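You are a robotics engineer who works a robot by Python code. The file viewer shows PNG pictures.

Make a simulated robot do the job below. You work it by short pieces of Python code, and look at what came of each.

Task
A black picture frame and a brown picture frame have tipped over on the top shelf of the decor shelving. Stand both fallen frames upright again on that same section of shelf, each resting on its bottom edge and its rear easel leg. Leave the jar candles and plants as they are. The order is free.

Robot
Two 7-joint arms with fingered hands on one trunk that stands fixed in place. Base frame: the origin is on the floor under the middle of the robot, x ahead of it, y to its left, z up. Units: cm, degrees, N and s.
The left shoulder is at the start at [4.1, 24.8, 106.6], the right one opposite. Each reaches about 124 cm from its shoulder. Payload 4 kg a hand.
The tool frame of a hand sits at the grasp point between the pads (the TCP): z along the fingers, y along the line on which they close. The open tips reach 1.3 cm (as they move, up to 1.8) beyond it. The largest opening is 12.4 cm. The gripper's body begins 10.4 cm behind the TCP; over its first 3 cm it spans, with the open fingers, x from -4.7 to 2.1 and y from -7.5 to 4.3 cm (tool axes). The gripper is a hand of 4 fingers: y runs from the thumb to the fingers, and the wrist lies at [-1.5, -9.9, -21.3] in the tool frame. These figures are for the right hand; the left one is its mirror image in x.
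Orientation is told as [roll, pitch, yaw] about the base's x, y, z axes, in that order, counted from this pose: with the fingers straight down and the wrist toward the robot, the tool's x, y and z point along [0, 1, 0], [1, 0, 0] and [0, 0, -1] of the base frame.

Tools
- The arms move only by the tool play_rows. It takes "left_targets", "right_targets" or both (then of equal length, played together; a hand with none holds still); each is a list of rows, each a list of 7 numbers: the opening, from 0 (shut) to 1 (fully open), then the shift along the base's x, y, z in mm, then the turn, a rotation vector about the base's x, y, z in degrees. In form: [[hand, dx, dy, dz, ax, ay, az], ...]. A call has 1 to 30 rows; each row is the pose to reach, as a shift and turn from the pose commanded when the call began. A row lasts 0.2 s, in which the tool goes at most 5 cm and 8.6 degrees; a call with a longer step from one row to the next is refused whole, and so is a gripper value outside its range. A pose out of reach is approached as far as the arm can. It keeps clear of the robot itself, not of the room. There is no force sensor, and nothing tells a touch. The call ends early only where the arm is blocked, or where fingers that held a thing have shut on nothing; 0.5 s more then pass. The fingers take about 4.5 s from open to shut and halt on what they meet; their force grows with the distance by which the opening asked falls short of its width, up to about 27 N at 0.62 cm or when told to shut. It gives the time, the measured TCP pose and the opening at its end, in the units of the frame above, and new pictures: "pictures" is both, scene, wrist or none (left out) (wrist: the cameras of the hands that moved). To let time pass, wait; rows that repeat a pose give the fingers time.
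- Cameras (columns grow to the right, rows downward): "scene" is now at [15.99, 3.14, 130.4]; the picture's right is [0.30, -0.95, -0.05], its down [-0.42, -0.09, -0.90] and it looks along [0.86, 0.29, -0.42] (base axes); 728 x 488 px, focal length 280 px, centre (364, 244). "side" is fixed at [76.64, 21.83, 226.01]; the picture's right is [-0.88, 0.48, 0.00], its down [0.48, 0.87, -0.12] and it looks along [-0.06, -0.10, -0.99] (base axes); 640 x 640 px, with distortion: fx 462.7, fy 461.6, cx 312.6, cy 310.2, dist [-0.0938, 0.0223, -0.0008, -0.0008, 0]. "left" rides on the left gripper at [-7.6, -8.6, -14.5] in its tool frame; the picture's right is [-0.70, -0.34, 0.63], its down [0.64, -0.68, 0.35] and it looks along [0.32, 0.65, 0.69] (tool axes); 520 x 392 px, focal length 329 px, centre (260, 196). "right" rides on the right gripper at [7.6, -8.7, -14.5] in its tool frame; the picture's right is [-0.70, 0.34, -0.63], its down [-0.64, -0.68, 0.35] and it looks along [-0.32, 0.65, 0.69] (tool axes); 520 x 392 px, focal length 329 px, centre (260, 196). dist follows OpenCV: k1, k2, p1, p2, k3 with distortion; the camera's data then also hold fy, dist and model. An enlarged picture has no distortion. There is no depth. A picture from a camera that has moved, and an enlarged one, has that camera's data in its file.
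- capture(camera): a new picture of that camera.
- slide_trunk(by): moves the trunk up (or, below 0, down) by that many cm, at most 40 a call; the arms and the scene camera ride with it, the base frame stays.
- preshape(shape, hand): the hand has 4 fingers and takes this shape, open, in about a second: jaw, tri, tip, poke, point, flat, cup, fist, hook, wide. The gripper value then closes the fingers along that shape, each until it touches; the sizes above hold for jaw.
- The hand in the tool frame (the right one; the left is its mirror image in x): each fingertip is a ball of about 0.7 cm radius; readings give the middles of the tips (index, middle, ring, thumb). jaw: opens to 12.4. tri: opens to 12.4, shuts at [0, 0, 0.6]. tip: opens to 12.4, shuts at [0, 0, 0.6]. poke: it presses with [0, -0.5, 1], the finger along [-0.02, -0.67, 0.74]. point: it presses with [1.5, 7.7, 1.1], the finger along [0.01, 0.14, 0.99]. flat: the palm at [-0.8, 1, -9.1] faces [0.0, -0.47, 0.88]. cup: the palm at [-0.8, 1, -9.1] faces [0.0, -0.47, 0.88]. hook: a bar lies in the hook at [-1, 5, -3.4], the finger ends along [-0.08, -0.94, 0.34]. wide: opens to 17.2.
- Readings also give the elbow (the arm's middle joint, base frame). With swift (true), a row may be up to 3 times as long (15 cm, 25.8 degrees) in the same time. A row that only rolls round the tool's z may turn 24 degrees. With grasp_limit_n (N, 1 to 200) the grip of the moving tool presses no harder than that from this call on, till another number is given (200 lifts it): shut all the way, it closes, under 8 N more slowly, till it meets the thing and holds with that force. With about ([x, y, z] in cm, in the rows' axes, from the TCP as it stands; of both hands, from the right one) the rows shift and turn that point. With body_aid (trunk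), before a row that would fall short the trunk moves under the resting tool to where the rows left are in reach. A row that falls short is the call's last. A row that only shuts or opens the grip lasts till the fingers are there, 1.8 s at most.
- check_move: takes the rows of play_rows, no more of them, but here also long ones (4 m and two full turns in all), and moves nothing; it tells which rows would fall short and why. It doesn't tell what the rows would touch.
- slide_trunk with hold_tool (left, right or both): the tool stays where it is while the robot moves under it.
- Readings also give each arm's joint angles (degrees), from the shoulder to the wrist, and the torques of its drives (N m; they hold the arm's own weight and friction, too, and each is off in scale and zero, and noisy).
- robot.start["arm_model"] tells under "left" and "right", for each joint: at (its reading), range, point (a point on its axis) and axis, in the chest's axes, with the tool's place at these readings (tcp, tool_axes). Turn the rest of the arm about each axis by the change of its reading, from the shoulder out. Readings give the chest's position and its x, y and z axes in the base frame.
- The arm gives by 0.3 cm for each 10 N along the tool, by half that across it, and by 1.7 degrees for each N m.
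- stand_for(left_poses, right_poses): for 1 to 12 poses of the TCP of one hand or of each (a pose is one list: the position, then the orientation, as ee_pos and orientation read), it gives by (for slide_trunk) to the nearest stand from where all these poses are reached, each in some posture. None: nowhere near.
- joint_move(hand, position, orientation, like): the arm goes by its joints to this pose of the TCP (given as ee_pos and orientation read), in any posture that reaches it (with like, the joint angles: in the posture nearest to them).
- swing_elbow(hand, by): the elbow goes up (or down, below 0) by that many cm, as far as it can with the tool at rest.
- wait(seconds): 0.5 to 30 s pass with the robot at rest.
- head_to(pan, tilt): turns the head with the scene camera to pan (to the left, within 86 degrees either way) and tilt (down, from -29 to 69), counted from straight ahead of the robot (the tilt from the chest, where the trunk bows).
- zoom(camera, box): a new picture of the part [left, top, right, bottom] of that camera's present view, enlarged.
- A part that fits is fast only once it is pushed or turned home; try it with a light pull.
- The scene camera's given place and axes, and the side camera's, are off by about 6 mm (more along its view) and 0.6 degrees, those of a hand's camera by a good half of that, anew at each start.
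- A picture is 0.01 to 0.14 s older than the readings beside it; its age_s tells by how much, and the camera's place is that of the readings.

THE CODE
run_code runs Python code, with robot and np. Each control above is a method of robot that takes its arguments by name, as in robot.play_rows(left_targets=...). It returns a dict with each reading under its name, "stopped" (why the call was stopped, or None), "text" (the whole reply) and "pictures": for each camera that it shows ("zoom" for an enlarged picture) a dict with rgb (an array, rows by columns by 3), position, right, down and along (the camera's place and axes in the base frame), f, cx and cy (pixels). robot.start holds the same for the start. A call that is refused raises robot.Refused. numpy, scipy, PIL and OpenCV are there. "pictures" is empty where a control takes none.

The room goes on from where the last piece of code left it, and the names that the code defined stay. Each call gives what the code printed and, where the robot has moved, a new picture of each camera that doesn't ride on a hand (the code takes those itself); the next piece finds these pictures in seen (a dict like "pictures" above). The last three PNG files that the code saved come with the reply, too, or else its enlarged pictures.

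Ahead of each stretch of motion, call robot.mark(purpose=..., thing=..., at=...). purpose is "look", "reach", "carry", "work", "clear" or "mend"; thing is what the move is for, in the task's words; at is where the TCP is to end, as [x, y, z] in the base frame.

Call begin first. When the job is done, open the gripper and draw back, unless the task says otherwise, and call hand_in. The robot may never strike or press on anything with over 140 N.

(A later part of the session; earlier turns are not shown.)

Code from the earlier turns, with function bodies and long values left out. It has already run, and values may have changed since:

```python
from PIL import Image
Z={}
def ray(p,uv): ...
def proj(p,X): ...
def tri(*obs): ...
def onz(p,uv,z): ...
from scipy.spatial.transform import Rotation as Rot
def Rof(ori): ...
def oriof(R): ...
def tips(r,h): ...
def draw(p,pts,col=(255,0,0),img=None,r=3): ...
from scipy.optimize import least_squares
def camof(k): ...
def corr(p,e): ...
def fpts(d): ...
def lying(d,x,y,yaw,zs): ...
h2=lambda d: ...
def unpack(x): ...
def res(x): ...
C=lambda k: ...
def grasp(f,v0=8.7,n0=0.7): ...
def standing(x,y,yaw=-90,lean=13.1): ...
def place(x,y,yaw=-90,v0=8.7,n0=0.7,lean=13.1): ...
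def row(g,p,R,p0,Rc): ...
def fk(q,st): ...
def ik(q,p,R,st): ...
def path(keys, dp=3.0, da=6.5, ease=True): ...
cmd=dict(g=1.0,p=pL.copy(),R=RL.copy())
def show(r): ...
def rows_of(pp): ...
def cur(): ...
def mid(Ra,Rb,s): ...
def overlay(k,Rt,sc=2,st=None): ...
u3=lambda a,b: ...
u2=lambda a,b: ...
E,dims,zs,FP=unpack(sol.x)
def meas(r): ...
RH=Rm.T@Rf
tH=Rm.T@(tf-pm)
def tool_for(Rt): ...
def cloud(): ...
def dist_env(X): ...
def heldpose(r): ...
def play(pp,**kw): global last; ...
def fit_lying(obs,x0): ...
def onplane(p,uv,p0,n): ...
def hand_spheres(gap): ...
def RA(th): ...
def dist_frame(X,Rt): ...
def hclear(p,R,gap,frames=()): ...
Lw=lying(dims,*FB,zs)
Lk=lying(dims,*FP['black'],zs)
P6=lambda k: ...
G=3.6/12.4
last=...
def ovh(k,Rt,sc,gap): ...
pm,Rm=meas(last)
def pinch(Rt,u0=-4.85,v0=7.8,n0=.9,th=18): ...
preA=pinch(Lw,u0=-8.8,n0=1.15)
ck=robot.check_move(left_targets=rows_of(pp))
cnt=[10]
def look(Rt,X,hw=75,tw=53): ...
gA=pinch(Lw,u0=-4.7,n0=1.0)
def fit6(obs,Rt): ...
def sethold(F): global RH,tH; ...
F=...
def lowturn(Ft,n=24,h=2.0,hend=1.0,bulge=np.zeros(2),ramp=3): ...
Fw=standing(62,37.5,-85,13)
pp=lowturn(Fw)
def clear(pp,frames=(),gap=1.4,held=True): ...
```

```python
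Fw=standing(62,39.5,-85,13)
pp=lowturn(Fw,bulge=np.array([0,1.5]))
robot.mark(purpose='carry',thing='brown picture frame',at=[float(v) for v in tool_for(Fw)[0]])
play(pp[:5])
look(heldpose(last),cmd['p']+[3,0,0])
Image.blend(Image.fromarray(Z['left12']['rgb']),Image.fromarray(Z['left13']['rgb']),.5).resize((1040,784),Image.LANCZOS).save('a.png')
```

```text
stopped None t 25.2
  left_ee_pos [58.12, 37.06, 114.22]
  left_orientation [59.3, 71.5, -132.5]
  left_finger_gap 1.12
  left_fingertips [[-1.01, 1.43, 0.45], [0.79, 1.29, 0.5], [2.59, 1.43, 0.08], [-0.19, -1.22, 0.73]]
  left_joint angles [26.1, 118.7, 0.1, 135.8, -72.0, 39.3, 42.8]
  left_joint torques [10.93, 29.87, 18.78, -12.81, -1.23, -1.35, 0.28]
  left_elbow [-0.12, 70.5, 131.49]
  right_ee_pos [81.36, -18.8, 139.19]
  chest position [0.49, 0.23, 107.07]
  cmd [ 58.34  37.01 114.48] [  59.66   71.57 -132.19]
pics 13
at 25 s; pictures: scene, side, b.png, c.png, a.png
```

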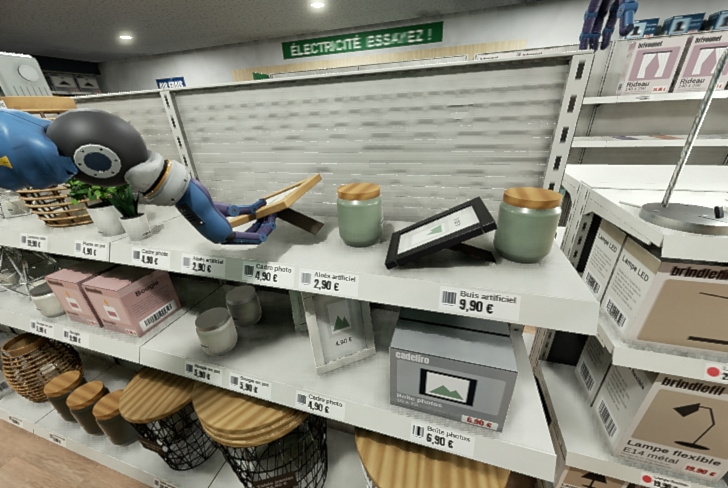

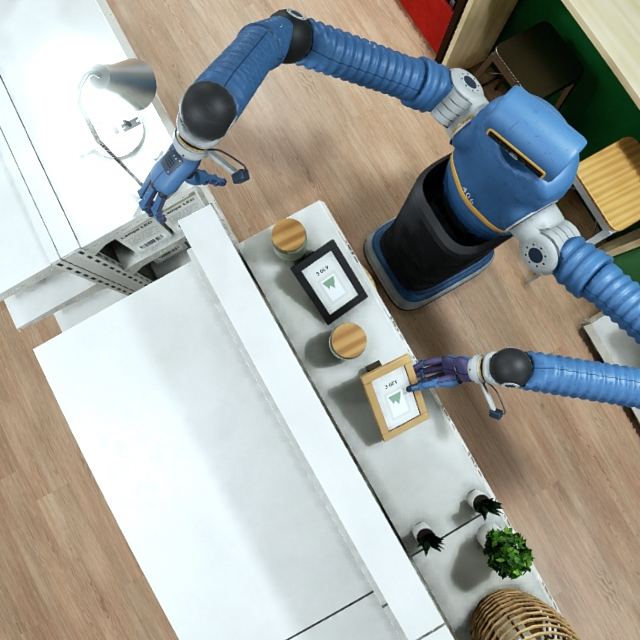

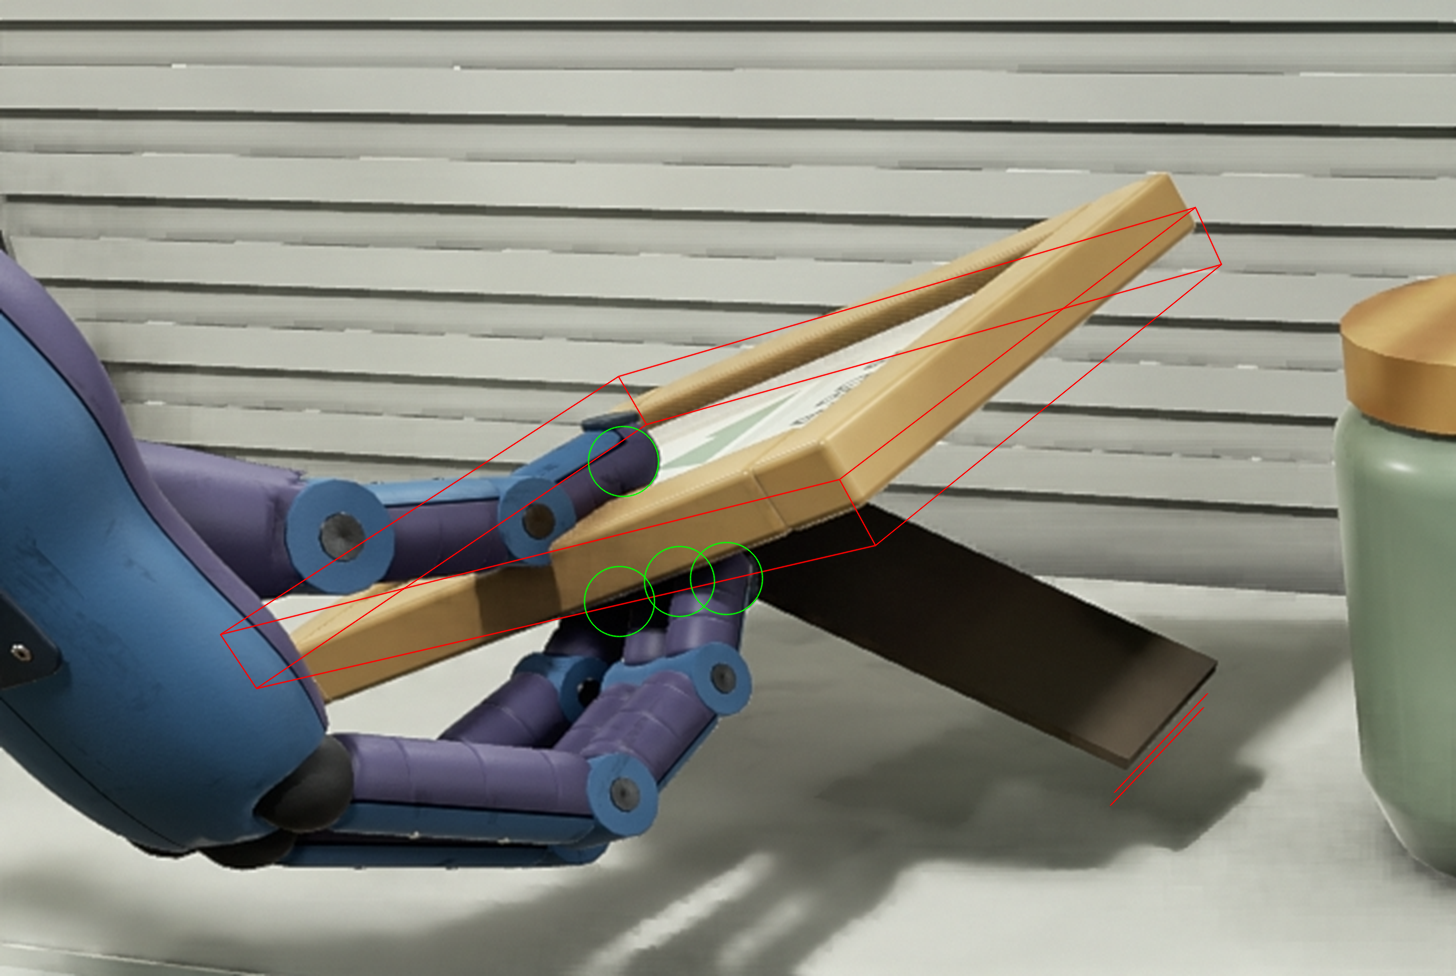

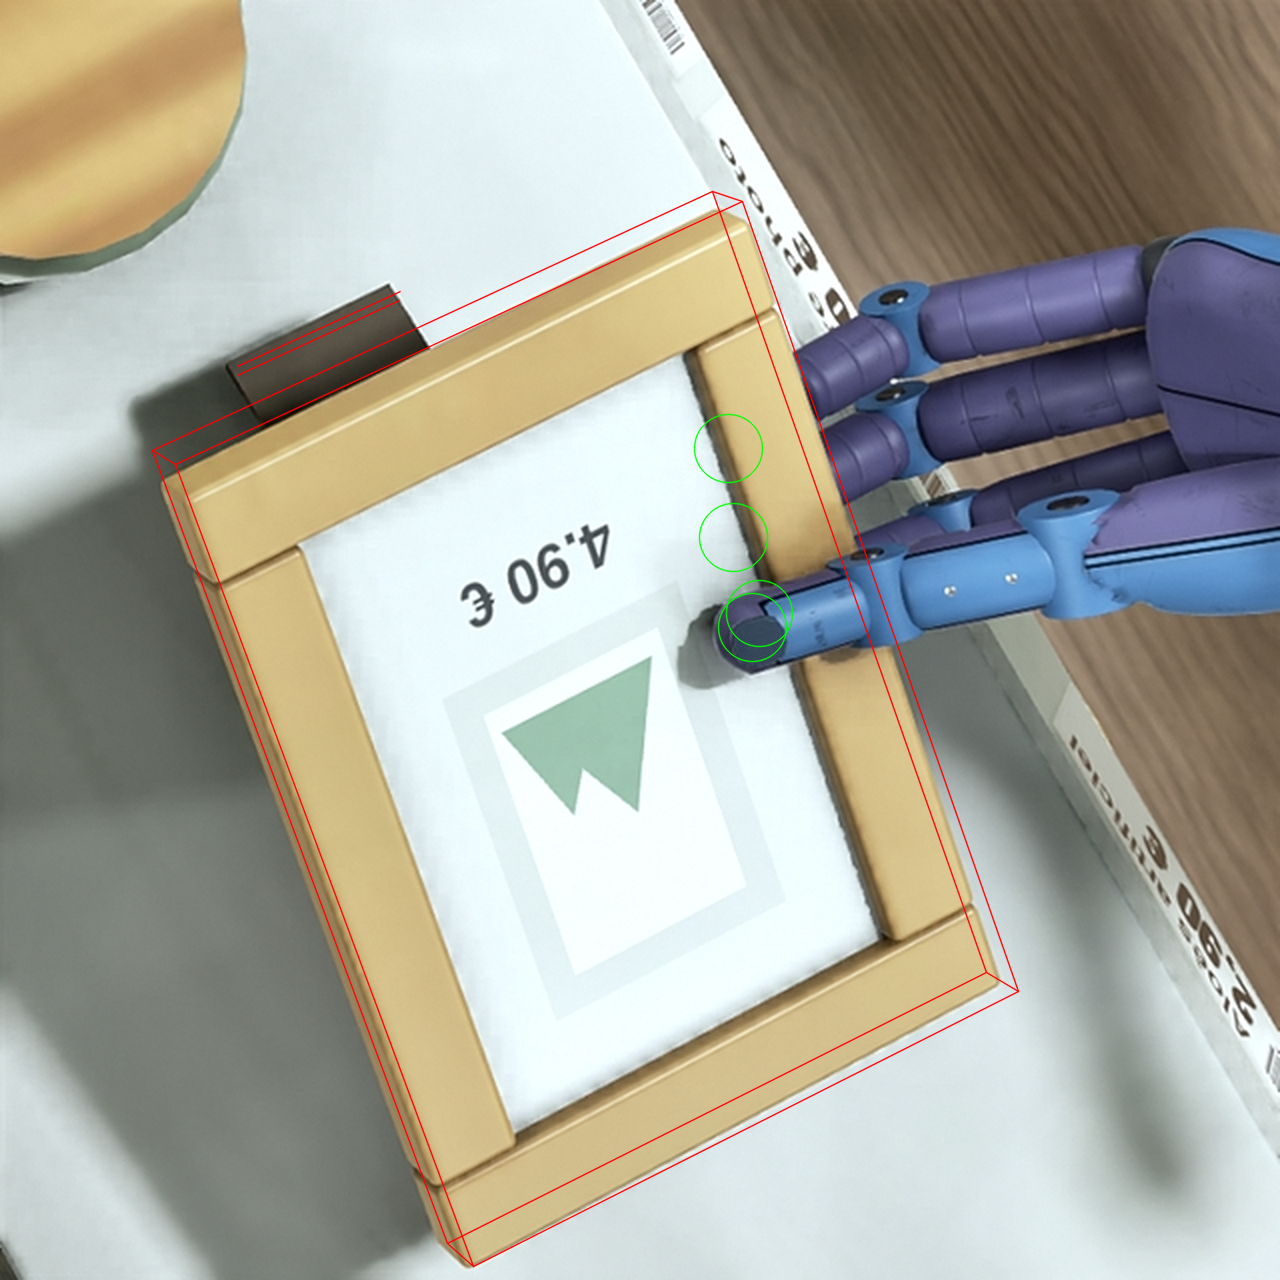

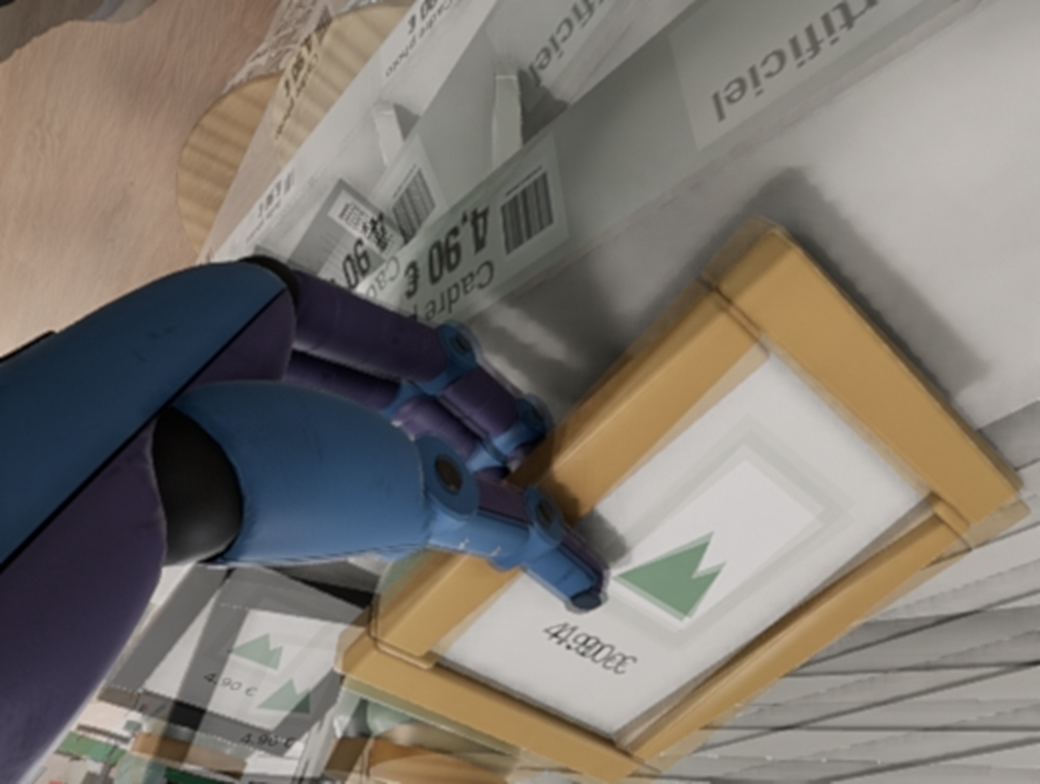

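```python
F=fit6([('s13',dict(bnF=(824,437),bnB=(862,505),bfF=(1168,171),bfB=(1197,227),lnU=(1131,756),lfU=(1218,662))),('t13',dict(bnF=(745,224),bnB=(719,206),bfF=(186,498),bfB=(160,479),tnF=(1001,984),tfF=(470,1269),lnU=(389,284),lfU=(226,362)))],heldpose(last))
sethold(F);print('low',((cloud()@F[0].T+F[1])[:,2].min()-zs))
def turn_on(Ft,n=19,h=2.0,hend=1.2,bulge=np.zeros(2)):
    pe,Re=tool_for(Ft);Ra=cmd['R'];pa=cmd['p'];X=cloud()@RH.T+tH;out=[]
    w=np.ones(n);w[:2]=[.35,.7];w[-2:]=[.7,.35];S_=np.cumsum(w)/w.sum()
    h0=pa[2]+(X@Ra.T)[:,2].min()-zs
    hh=np.interp(np.arange(n),[-1,2,n-5,n-1],[h0,h,h,hend])
    for s,c in zip(S_,hh):
        R=mid(Ra,Re,min(s,1));p=pa+(pe-pa)*s;p[:2]+=bulge*np.sin(np.pi*s)
        p[2]=zs+c-(X@R.T)[:,2].min();out.append((0,p,R))
    return out
pp=turn_on(Fw,bulge=np.array([0,1.2]));clear(pp[::2])
ck=robot.check_move(left_targets=rows_of(pp));print(ck['text'])
if ck['text'].startswith('every'):
    play(pp);look(heldpose(last),heldpose(last)[1]+[3,0,8])
```

```text
rms 0.036 turn (frame axes) [-4.8  -0.68  1.12] shift [0.22 0.4  0.67]
low 2.4575631770155724
[ 58.4  37.2 114.4] {'shelf': 2.5, 'wall': 7.4, 'c0': 32.7, 'c1': 3.0} {'shelf': 3.1, 'wall': 18.4, 'c0': 39.1, 'c1': 11.0} com [ 63.3  37.7 114.4] wd 44.9
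[ 58.8  38.3 114.7] {'shelf': 2.0, 'wall': 6.2, 'c0': 33.1, 'c1': 3.7} {'shelf': 2.8, 'wall': 18.2, 'c0': 40.3, 'c1': 12.0} com [ 63.6  38.3 115.3] wd 44.5
[ 59.3  39.5 115.5] {'shelf': 2.0, 'wall': 5.3, 'c0': 32.9, 'c1': 3.6} {'shelf': 3.1, 'wall': 17.5, 'c0': 41.8, 'c1': 13.2} com [ 64.   38.8 116.7] wd 44.5
[ 59.8  40.6 116.1] {'shelf': 2.0, 'wall': 5.0, 'c0': 33.0, 'c1': 3.5} {'shelf': 3.3, 'wall': 16.8, 'c0': 43.2, 'c1': 14.4} com [ 64.1  39.2 117.8] wd 44.9
[ 60.3  41.6 116.5] {'shelf': 2.0, 'wall': 5.3, 'c0': 33.2, 'c1': 3.7} {'shelf': 3.4, 'wall': 16.1, 'c0': 44.5, 'c1': 15.5} com [ 64.2  39.5 118.5] wd 45.8
[ 60.7  42.4 116.7] {'shelf': 2.0, 'wall': 6.1, 'c0': 33.7, 'c1': 4.4} {'shelf': 3.7, 'wall': 15.5, 'c0': 45.5, 'c1': 16.3} com [ 64.1  39.6 118.7] wd 47.0
[ 61.2  43.1 116.7] {'shelf': 2.0, 'wall': 7.3, 'c0': 34.5, 'c1': 5.3} {'shelf': 4.1, 'wall': 14.8, 'c0': 46.0, 'c1': 16.8} com [ 64.   39.6 118.6] wd 48.7
[ 61.7  43.6 116.5] {'shelf': 2.0, 'wall': 8.9, 'c0': 35.6, 'c1': 6.4} {'shelf': 4.6, 'wall': 13.9, 'c0': 46.5, 'c1': 17.2} com [ 63.8  39.6 118.1] wd 50.7
[ 62.2  44.  115.6] {'shelf': 1.6, 'wall': 8.4, 'c0': 36.9, 'c1': 7.7} {'shelf': 4.7, 'wall': 12.5, 'c0': 46.9, 'c1': 17.6} com [ 63.7  39.6 116.9] wd 52.9
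[ 62.4  44.3 114.9] {'shelf': 1.2, 'wall': 8.0, 'c0': 37.8, 'c1': 8.2} {'shelf': 4.6, 'wall': 11.9, 'c0': 47.2, 'c1': 17.8} com [ 63.6  39.6 115.9] wd 54.1
every row is in reach
left fingertips at the last pose, as now bent (base frame): [[64.0, 44.4, 115.7], [63.7, 44.4, 113.9], [63.3, 45.0, 112.2], [61.7, 43.1, 115.1]]
stopped None t 29.4
  left_ee_pos [62.59, 44.29, 114.86]
  left_orientation [-83.5, 6.7, 25.6]
  left_finger_gap 1.15
  left_fingertips [[-0.6, 1.31, 0.56], [0.94, 1.3, 0.52], [2.46, 1.4, 0.03], [0.1, -1.16, 0.69]]
  left_joint angles [30.0, 117.0, -25.6, 123.8, -121.6, -9.7, -38.4]
  left_joint torques [12.82, 34.54, 22.7, -9.22, -0.22, -0.97, 0.18]
  left_elbow [-1.29, 72.02, 128.38]
  right_ee_pos [81.37, -18.87, 139.17]
  chest position [0.49, 0.25, 107.12]
  cmd [ 62.43  44.26 114.88] [-83.75   6.67  25.66]
pics 14
at 29 s; pictures: scene, side, a.png, b.png, c.png
```

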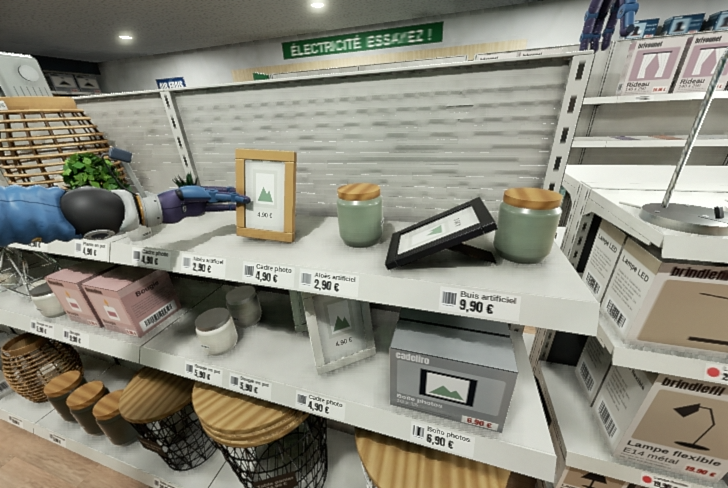

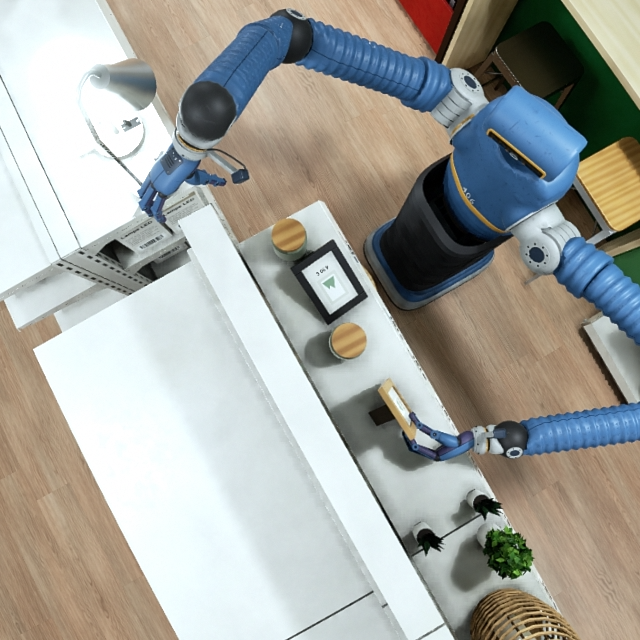

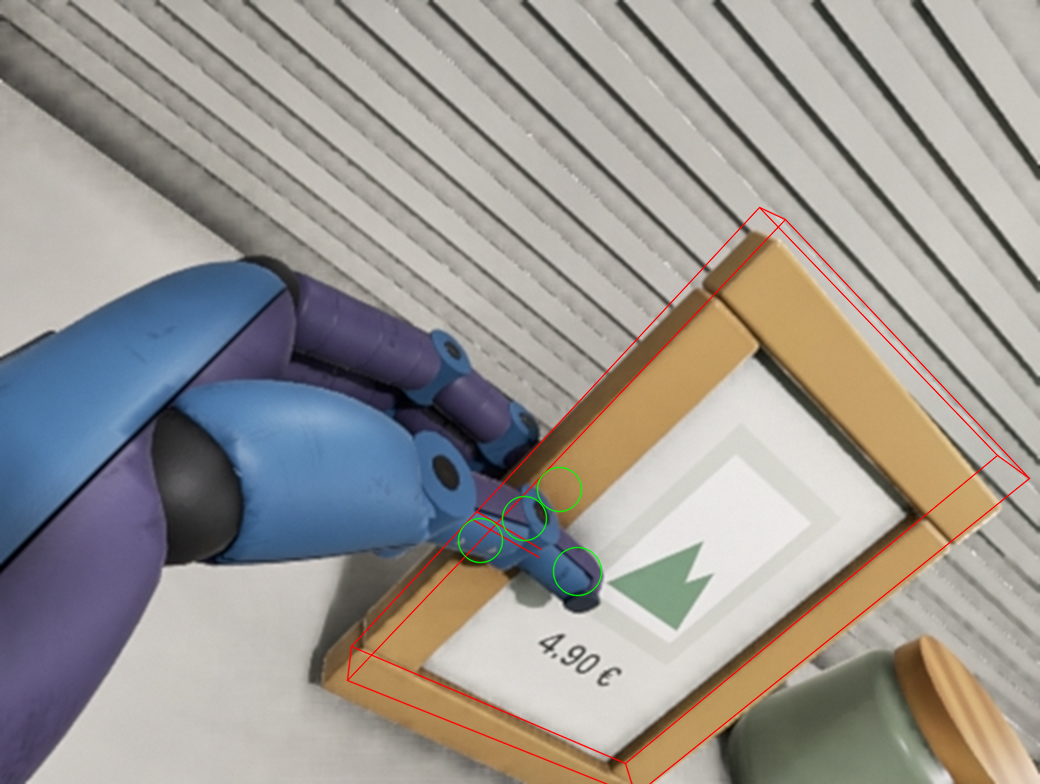

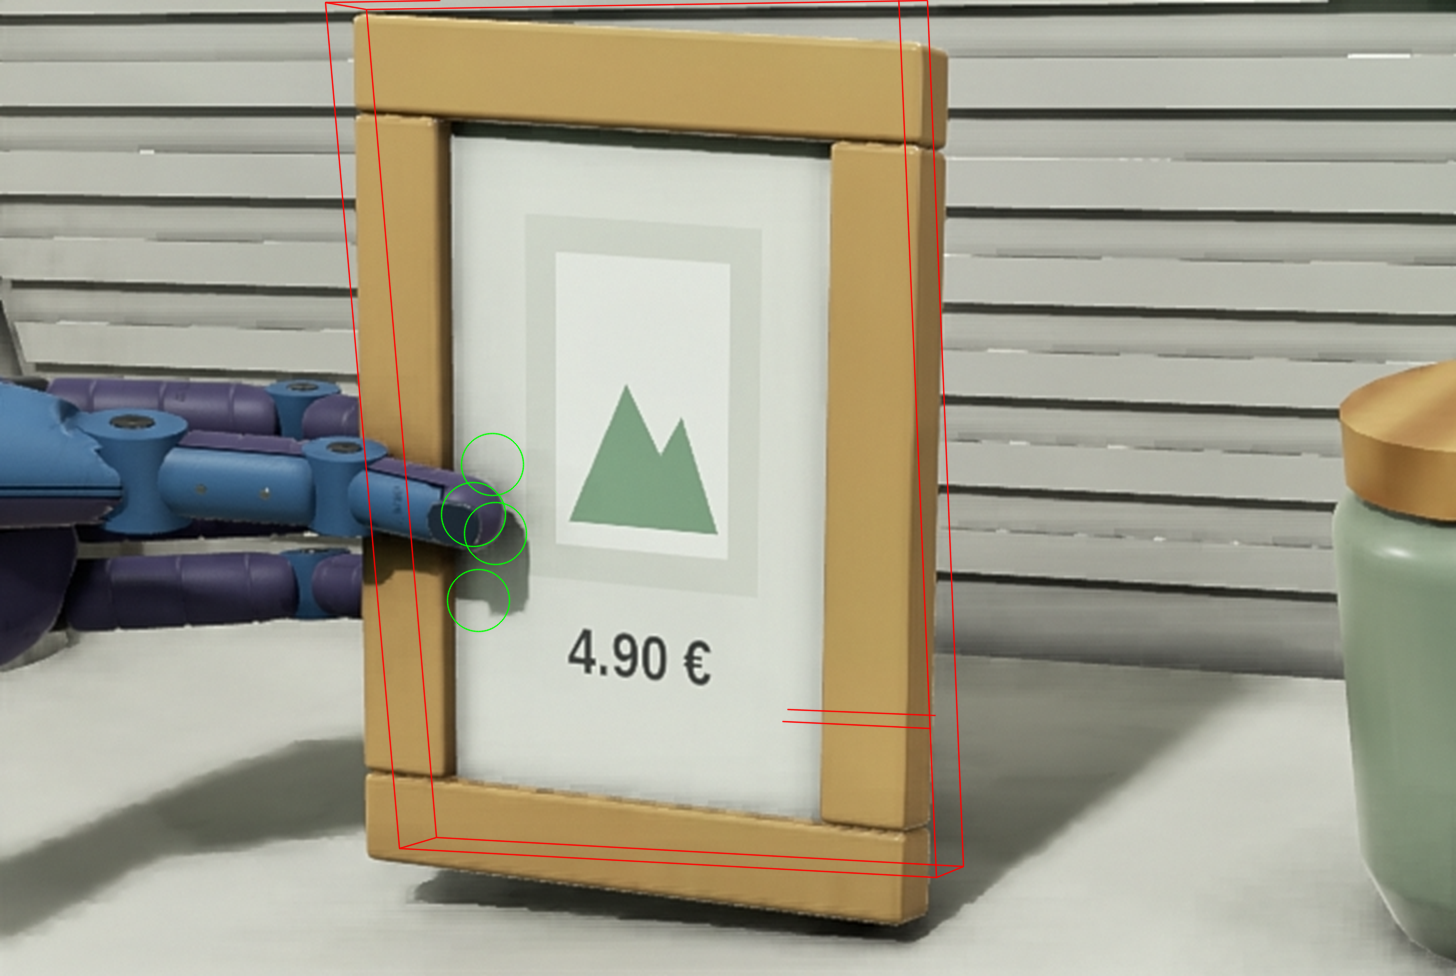

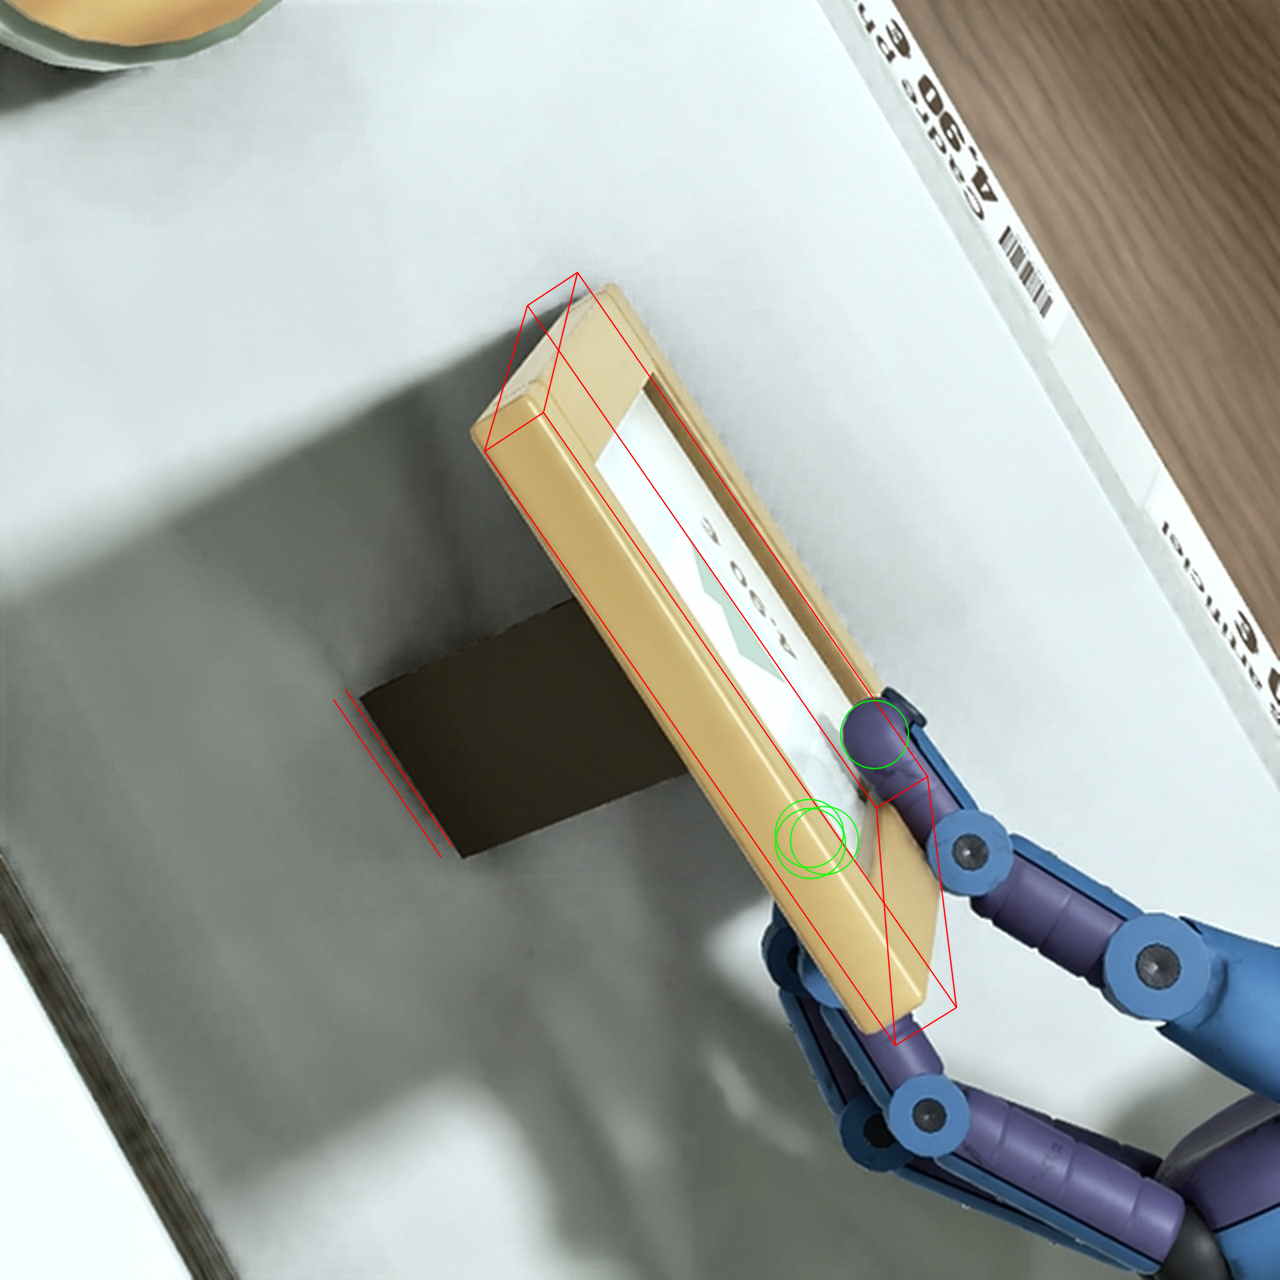

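```python
F=fit6([('s14',dict(tnF=(354,14),tfF=(922,42),tfB=(948,52),bnF=(367,858),bfF=(902,925),bfB=(928,913))),('t14',dict(tfF=(531,396),tfB=(469,432),tnF=(928,1002),tnB=(868,1040),bfF=(612,280),lfU=(358,698),lnU=(463,860)))],heldpose(last))
sethold(F)
def report(F):
    P=fpts(dims);print({k:round(float((F[0]@P[k]+F[1])[2]-zs),2) for k in ['bnB','bfB','lnU','lfU','tnF','tfF']},'origin',F[1],'lean',np.degrees(np.arcsin(F[0][2,2])).round(1),'roll',np.degrees(np.arcsin(F[0][2,0])).round(1),'yaw',np.degrees(np.arctan2(F[0][1,0],F[0][0,0])).round(1))
report(F)
Fw=standing(62,39.5,-86,13);pe,Re=tool_for(Fw);print(pe,oriof(Re),cmd['p'],hclear(pe,Re,4))
```

```text
rms 0.075 turn (frame axes) [-1.31 -1.12 -3.33] shift [-0.31  0.7  -0.57]
{'bnB': 0.95, 'bfB': 0.23, 'lnU': 0.5, 'lfU': 0.28, 'tnF': 18.6, 'tfF': 17.88} origin [ 61.83  40.26 106.58] lean 14.5 roll -3.2 yaw -87.0
[ 62.45  43.98 114.06] [-87.03   6.55  26.11] [ 62.43  44.26 114.88] {'shelf': 3.5, 'wall': 11.2, 'c0': 46.4, 'c1': 17.2}
at 29 s; pictures: none, as the robot has not moved
```

```python
Fw=standing(61.9,40.0,-87,13.2);pe,Re=tool_for(Fw);pm,Rm=meas(last)
pe=pe+(cmd['p']-pm)+[0,0,-.12];Re=Re@Rm.T@cmd['R']
pp=[(0,cmd['p']+(pe-cmd['p'])*a,mid(cmd['R'],Re,b)) for a,b in((.3,.45),(.7,.9),(1,1))]
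play(pp);look(Fw,Fw[1]+[3,0,8],hw=80)
```

```text
stopped None t 30.5
  left_ee_pos [62.36, 44.38, 114.08]
  left_orientation [-87.2, 6.8, 25.1]
  left_finger_gap 1.15
  left_fingertips [[-0.6, 1.31, 0.56], [0.94, 1.3, 0.52], [2.46, 1.4, 0.03], [0.1, -1.16, 0.69]]
  left_joint angles [34.8, 112.4, -29.6, 124.2, -120.5, -8.7, -40.8]
  left_joint torques [9.97, 35.19, 20.79, -6.79, -0.75, -0.98, 0.45]
  left_elbow [-1.24, 73.32, 124.58]
  right_ee_pos [81.28, -18.86, 139.22]
  chest position [0.44, 0.23, 107.04]
  cmd [ 62.3   44.44 113.95] [-87.2    6.71  25.18]
pics 15
at 30 s; pictures: scene, side, a.png, b.png, c.png
```

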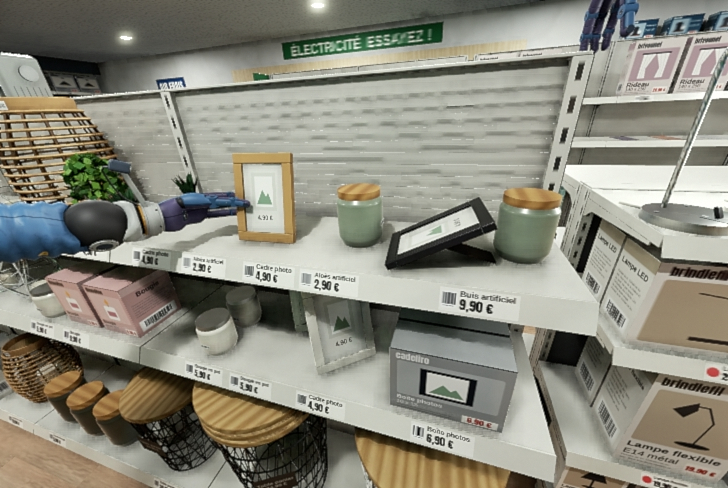

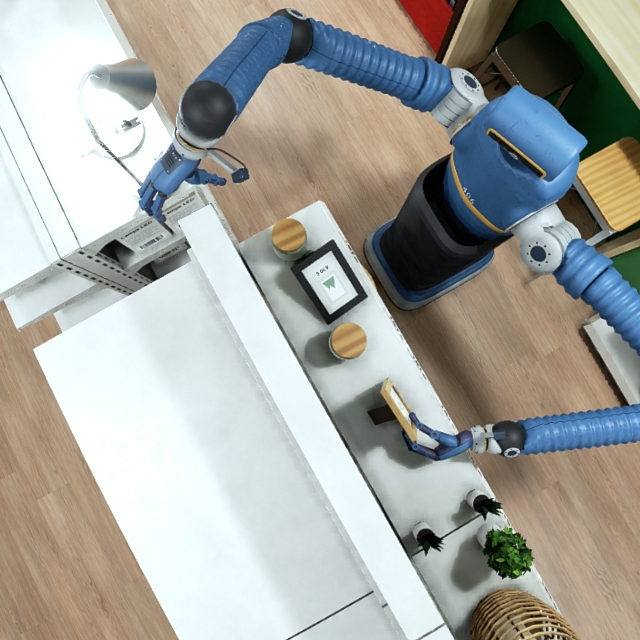

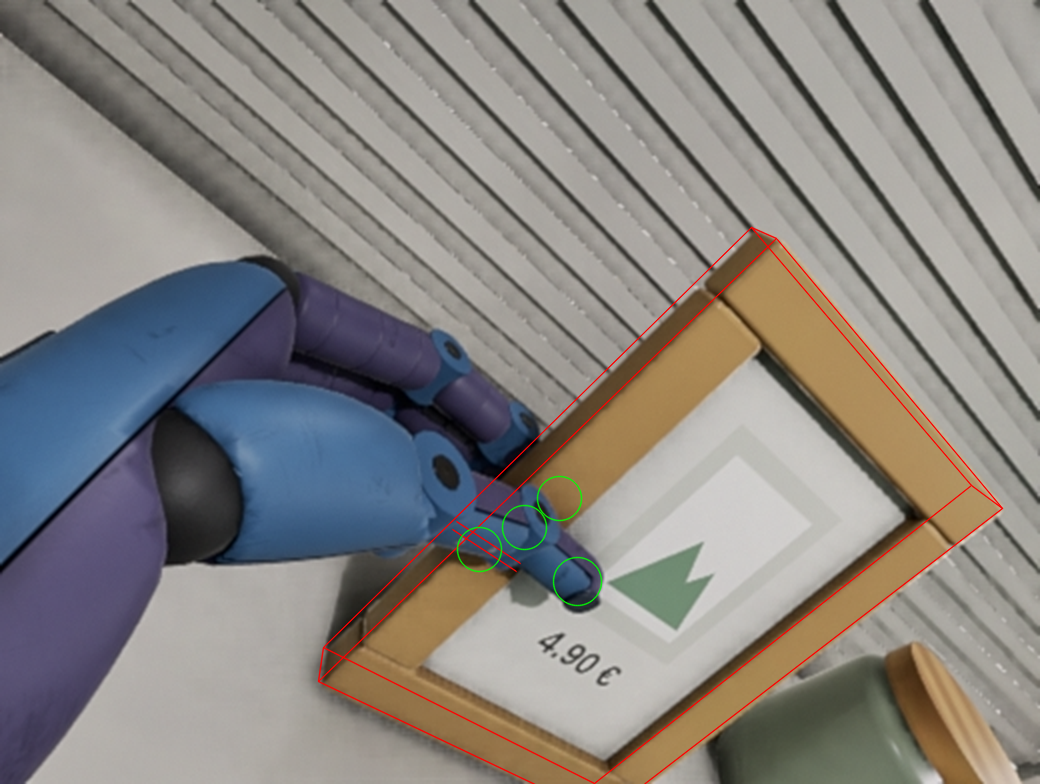

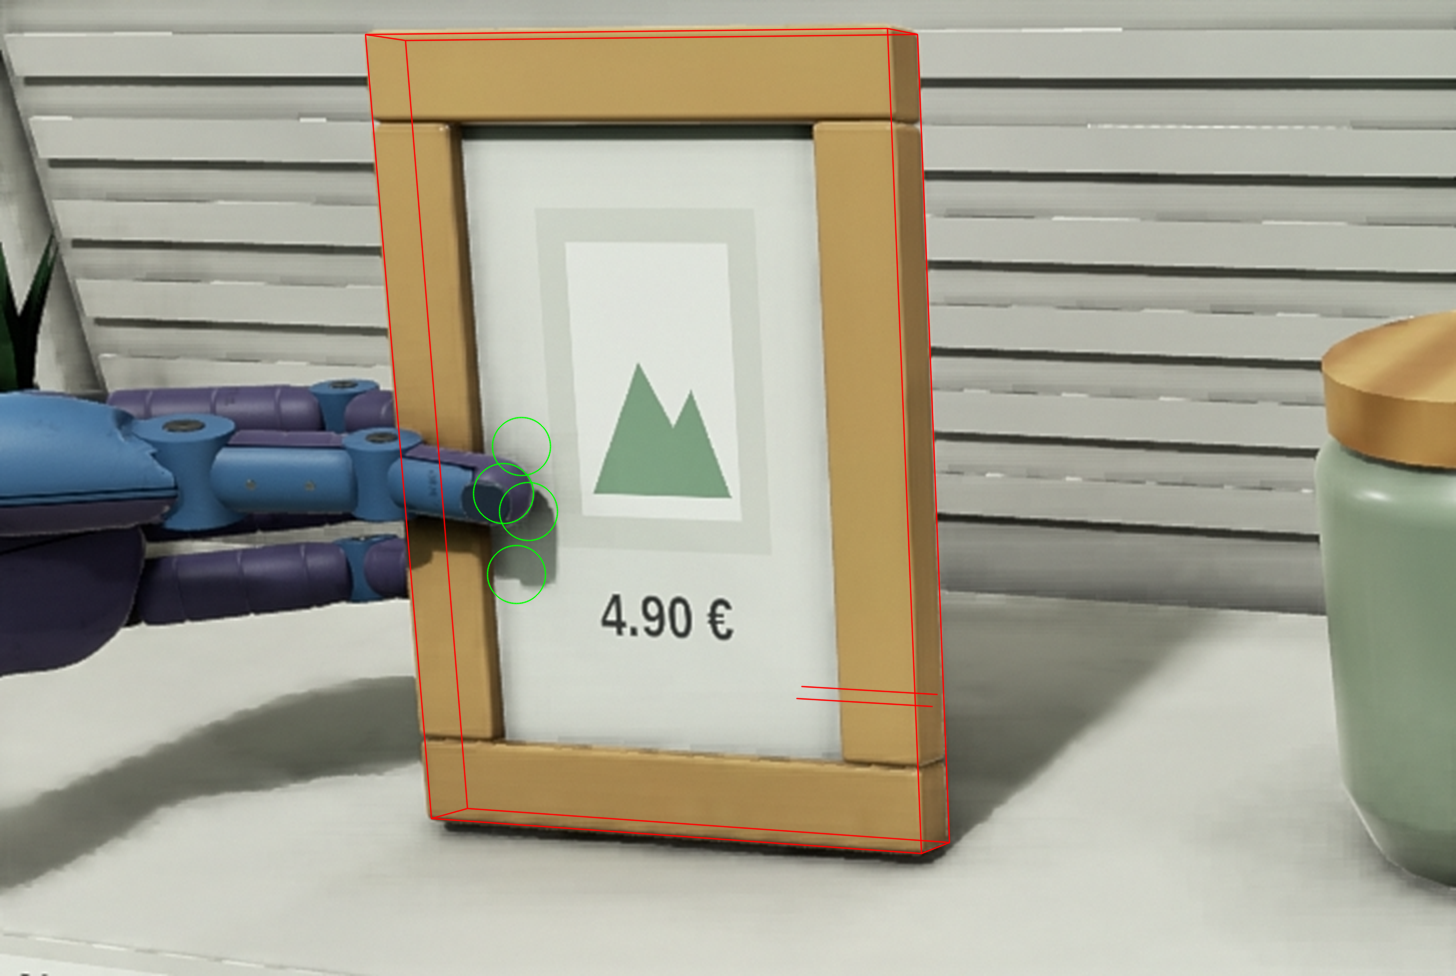

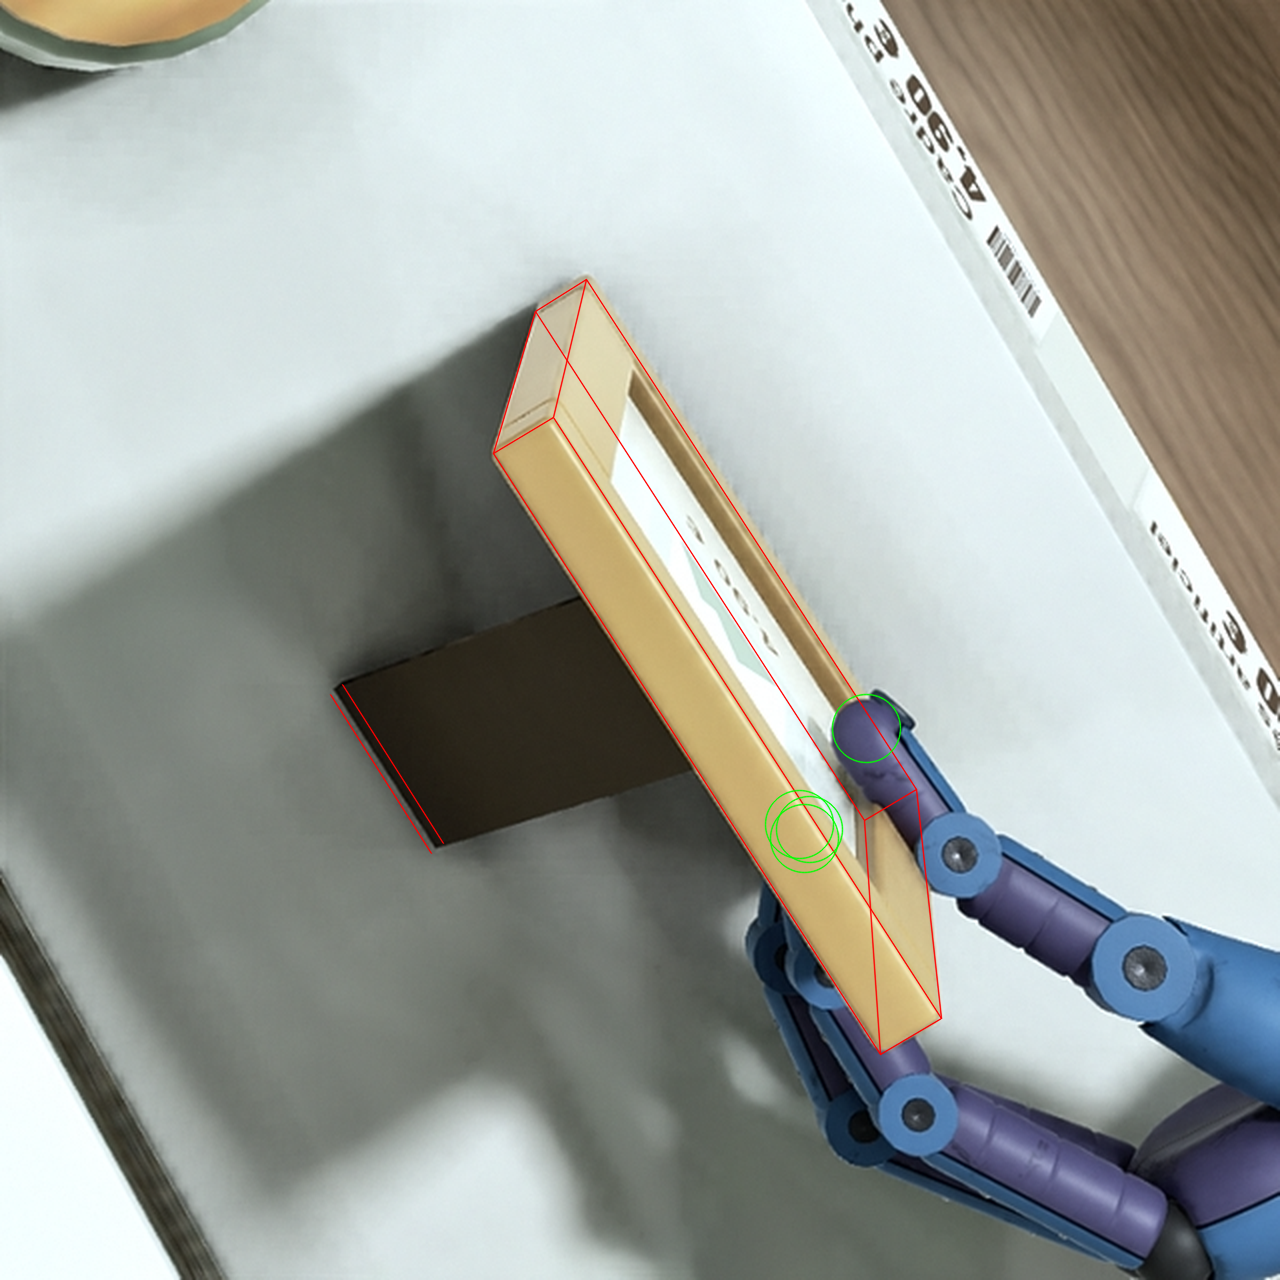

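```python
wd=lambda p,R:np.linalg.norm(p+R@[1.5,-9.9,-21.3]-[4.1,24.9,106.7])
out=[]
for yaw in (-25,-30,-35,-40,-45,-50,-60):
    best=None
    for x in np.arange(59,69,1.):
        for y in np.arange(-2,9,1.):
            Ft=standing(x,y,yaw,13.2);p,R=tool_for(Ft)
            X=cloud()@Ft[0].T+Ft[1];d=dist_env(X);fc=min(d['wall'].min(),d['c0'].min(),d['c1'].min(),X[:,0].min()-53.5)
            pr=p-4*Ft[0][:,0]+4*Ft[0][:,1]
            hc=min(min(hclear(a,R,4.2)[k] for k in('c0','c1')) for a in(p,(p+pr)/2,pr))
            w=min(wd(p,R),wd(pr,R));sc=min(fc-1,hc-1,w-38.9)
            if best is None or sc>best[0]: best=(round(sc,1),x,y,round(fc,1),hc,round(wd(p,R),1),round(wd(pr,R),1))
    print(yaw,np.array(best))
G=4.0/12.4
gK=pinch(Lk,u0=-4.7,n0=1.0);preK=pinch(Lk,u0=-8.8,n0=1.2)
p0,R0_=cmd['p'],cmd['R'];uW,vW,nW=Fw[0].T
ret=path([(G,p0,R0_),(G,p0-5.5*uW+1.5*vW+.3*nW,R0_)],dp=2)
go=path([ret[-1],(G,[55.5,50,119],mid(R0_,gK[1],.13)),(G,[53,38,122],mid(R0_,gK[1],.45)),(G,[54,19,122],mid(R0_,gK[1],.8)),(G,[52,7.5,116.5],mid(R0_,gK[1],.97)),(G,*preK)],dp=4,da=7.5)
for g,p,R in ret+go: print(p.round(1),hclear(p,R,4,[Fw,Lk]),wd(p,R).round(1))
print(len(ret),len(go),robot.check_move(left_targets=rows_of((ret[-1:]+go+[(G,*gK)])))['text'])
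```

```text
-25 [ 3.3 66.   3.   4.3  5.2 46.7 43.6]
-30 [ 3.1 66.   3.   4.6  4.2 45.  42. ]
-35 [ 2.2 66.   2.   3.2  3.9 44.1 41.2]
-40 [ 1.5 67.   1.   2.5  2.5 44.2 41.4]
-45 [ 0.4 66.   2.   2.1  1.4 41.8 39.4]
-50 [-0.2 68.  -1.   0.8  1.2 44.2 41.9]
-60 [-1.2 68.  -1.  -0.2 -0.  43.5 42. ]
[ 62.3  45.1 114.1] {'shelf': 3.5, 'wall': 11.3, 'c0': 47.6, 'c1': 18.4, 'f0': 0.6, 'f1': 30.0} 54.1
[ 62.2  46.4 114.5] {'shelf': 3.9, 'wall': 11.3, 'c0': 48.9, 'c1': 19.6, 'f0': 0.6, 'f1': 31.3} 54.9
[ 62.1  48.  114.9] {'shelf': 4.3, 'wall': 11.4, 'c0': 50.5, 'c1': 21.2, 'f0': 1.5, 'f1': 33.0} 56.0
[ 62.1  49.3 115.3] {'shelf': 4.7, 'wall': 11.5, 'c0': 51.8, 'c1': 22.5, 'f0': 1.9, 'f1': 34.3} 57.0
[ 62.1  49.9 115.5] {'shelf': 4.9, 'wall': 11.5, 'c0': 52.4, 'c1': 23.1, 'f0': 2.3, 'f1': 35.0} 57.4
[ 60.6  50.  116.2] {'shelf': 5.3, 'wall': 13.1, 'c0': 52.6, 'c1': 23.4, 'f0': 3.3, 'f1': 35.4} 56.1
[ 57.9  50.  117.6] {'shelf': 6.1, 'wall': 16.2, 'c0': 53.0, 'c1': 24.2, 'f0': 3.9, 'f1': 36.0} 53.6
[ 55.6  50.  118.9] {'shelf': 6.7, 'wall': 19.0, 'c0': 53.4, 'c1': 25.1, 'f0': 5.6, 'f1': 36.7} 51.3
[ 54.8  49.6 119.7] {'shelf': 6.9, 'wall': 20.1, 'c0': 53.2, 'c1': 25.1, 'f0': 6.1, 'f1': 36.8} 49.6
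[ 54.2  48.1 120.4] {'shelf': 7.2, 'wall': 21.0, 'c0': 51.9, 'c1': 24.2, 'f0': 6.3, 'f1': 35.8} 47.4
[ 53.7  45.8 121.1] {'shelf': 7.5, 'wall': 21.7, 'c0': 50.0, 'c1': 22.5, 'f0': 6.5, 'f1': 33.6} 44.9
[ 53.3  43.2 121.6] {'shelf': 7.8, 'wall': 22.2, 'c0': 47.7, 'c1': 20.2, 'f0': 7.2, 'f1': 31.1} 42.5
[ 53.1  40.4 121.9] {'shelf': 8.1, 'wall': 22.6, 'c0': 45.2, 'c1': 17.8, 'f0': 7.7, 'f1': 28.4} 40.4
[ 53.   37.8 122. ] {'shelf': 8.3, 'wall': 22.9, 'c0': 42.5, 'c1': 15.6, 'f0': 8.1, 'f1': 25.8} 38.9
[ 53.1  35.2 122. ] {'shelf': 8.6, 'wall': 23.0, 'c0': 39.7, 'c1': 13.5, 'f0': 8.3, 'f1': 23.2} 37.8
[ 53.3  32.3 122. ] {'shelf': 8.8, 'wall': 23.0, 'c0': 36.7, 'c1': 11.4, 'f0': 8.4, 'f1': 20.4} 37.2
[ 53.5  29.3 122. ] {'shelf': 8.9, 'wall': 23.0, 'c0': 33.5, 'c1': 9.4, 'f0': 8.9, 'f1': 17.4} 37.2
[ 53.7  26.2 122. ] {'shelf': 9.1, 'wall': 23.0, 'c0': 30.3, 'c1': 7.7, 'f0': 10.5, 'f1': 14.7} 37.6
[ 53.9  23.  122. ] {'shelf': 9.4, 'wall': 23.1, 'c0': 27.0, 'c1': 6.7, 'f0': 12.8, 'f1': 12.4} 38.4
[ 54.   19.7 122. ] {'shelf': 9.8, 'wall': 22.9, 'c0': 23.8, 'c1': 6.4, 'f0': 15.5, 'f1': 11.0} 39.5
[ 53.7  16.3 121.5] {'shelf': 10.0, 'wall': 23.0, 'c0': 20.7, 'c1': 7.3, 'f0': 18.8, 'f1': 9.5} 40.5
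[ 52.9  12.6 119.9] {'shelf': 9.4, 'wall': 23.7, 'c0': 17.7, 'c1': 9.7, 'f0': 22.0, 'f1': 7.4} 40.7
[ 52.1   9.1 117.7] {'shelf': 7.8, 'wall': 24.4, 'c0': 15.3, 'c1': 11.2, 'f0': 25.0, 'f1': 5.4} 40.7
[ 52.2   6.2 115.3] {'shelf': 5.8, 'wall': 24.3, 'c0': 13.3, 'c1': 12.6, 'f0': 27.0, 'f1': 3.4} 40.8
[ 53.1   4.3 112.9] {'shelf': 3.3, 'wall': 23.4, 'c0': 11.3, 'c1': 13.3, 'f0': 26.8, 'f1': 2.4} 41.1
[ 53.7   3.5 111.6] {'shelf': 1.9, 'wall': 22.8, 'c0': 10.3, 'c1': 13.6, 'f0': 26.6, 'f1': 1.6} 41.3
5 21 left hand would fall short: row 12, 13, 14 (row 12: joint 4 at its end (1 is at the shoulder); short by 2.9 cm and 7.0 degrees; another posture of the arm reaches the last pose; with body_aid the robot looks for a place from which the rows are in reach)
left fingertips at the last pose, as now bent (base frame): [[57.8, 3.7, 109.9], [58.0, 2.4, 110.6], [57.6, 1.0, 111.4], [58.7, 4.3, 112.3]]
at 30 s; pictures: scene, side
```

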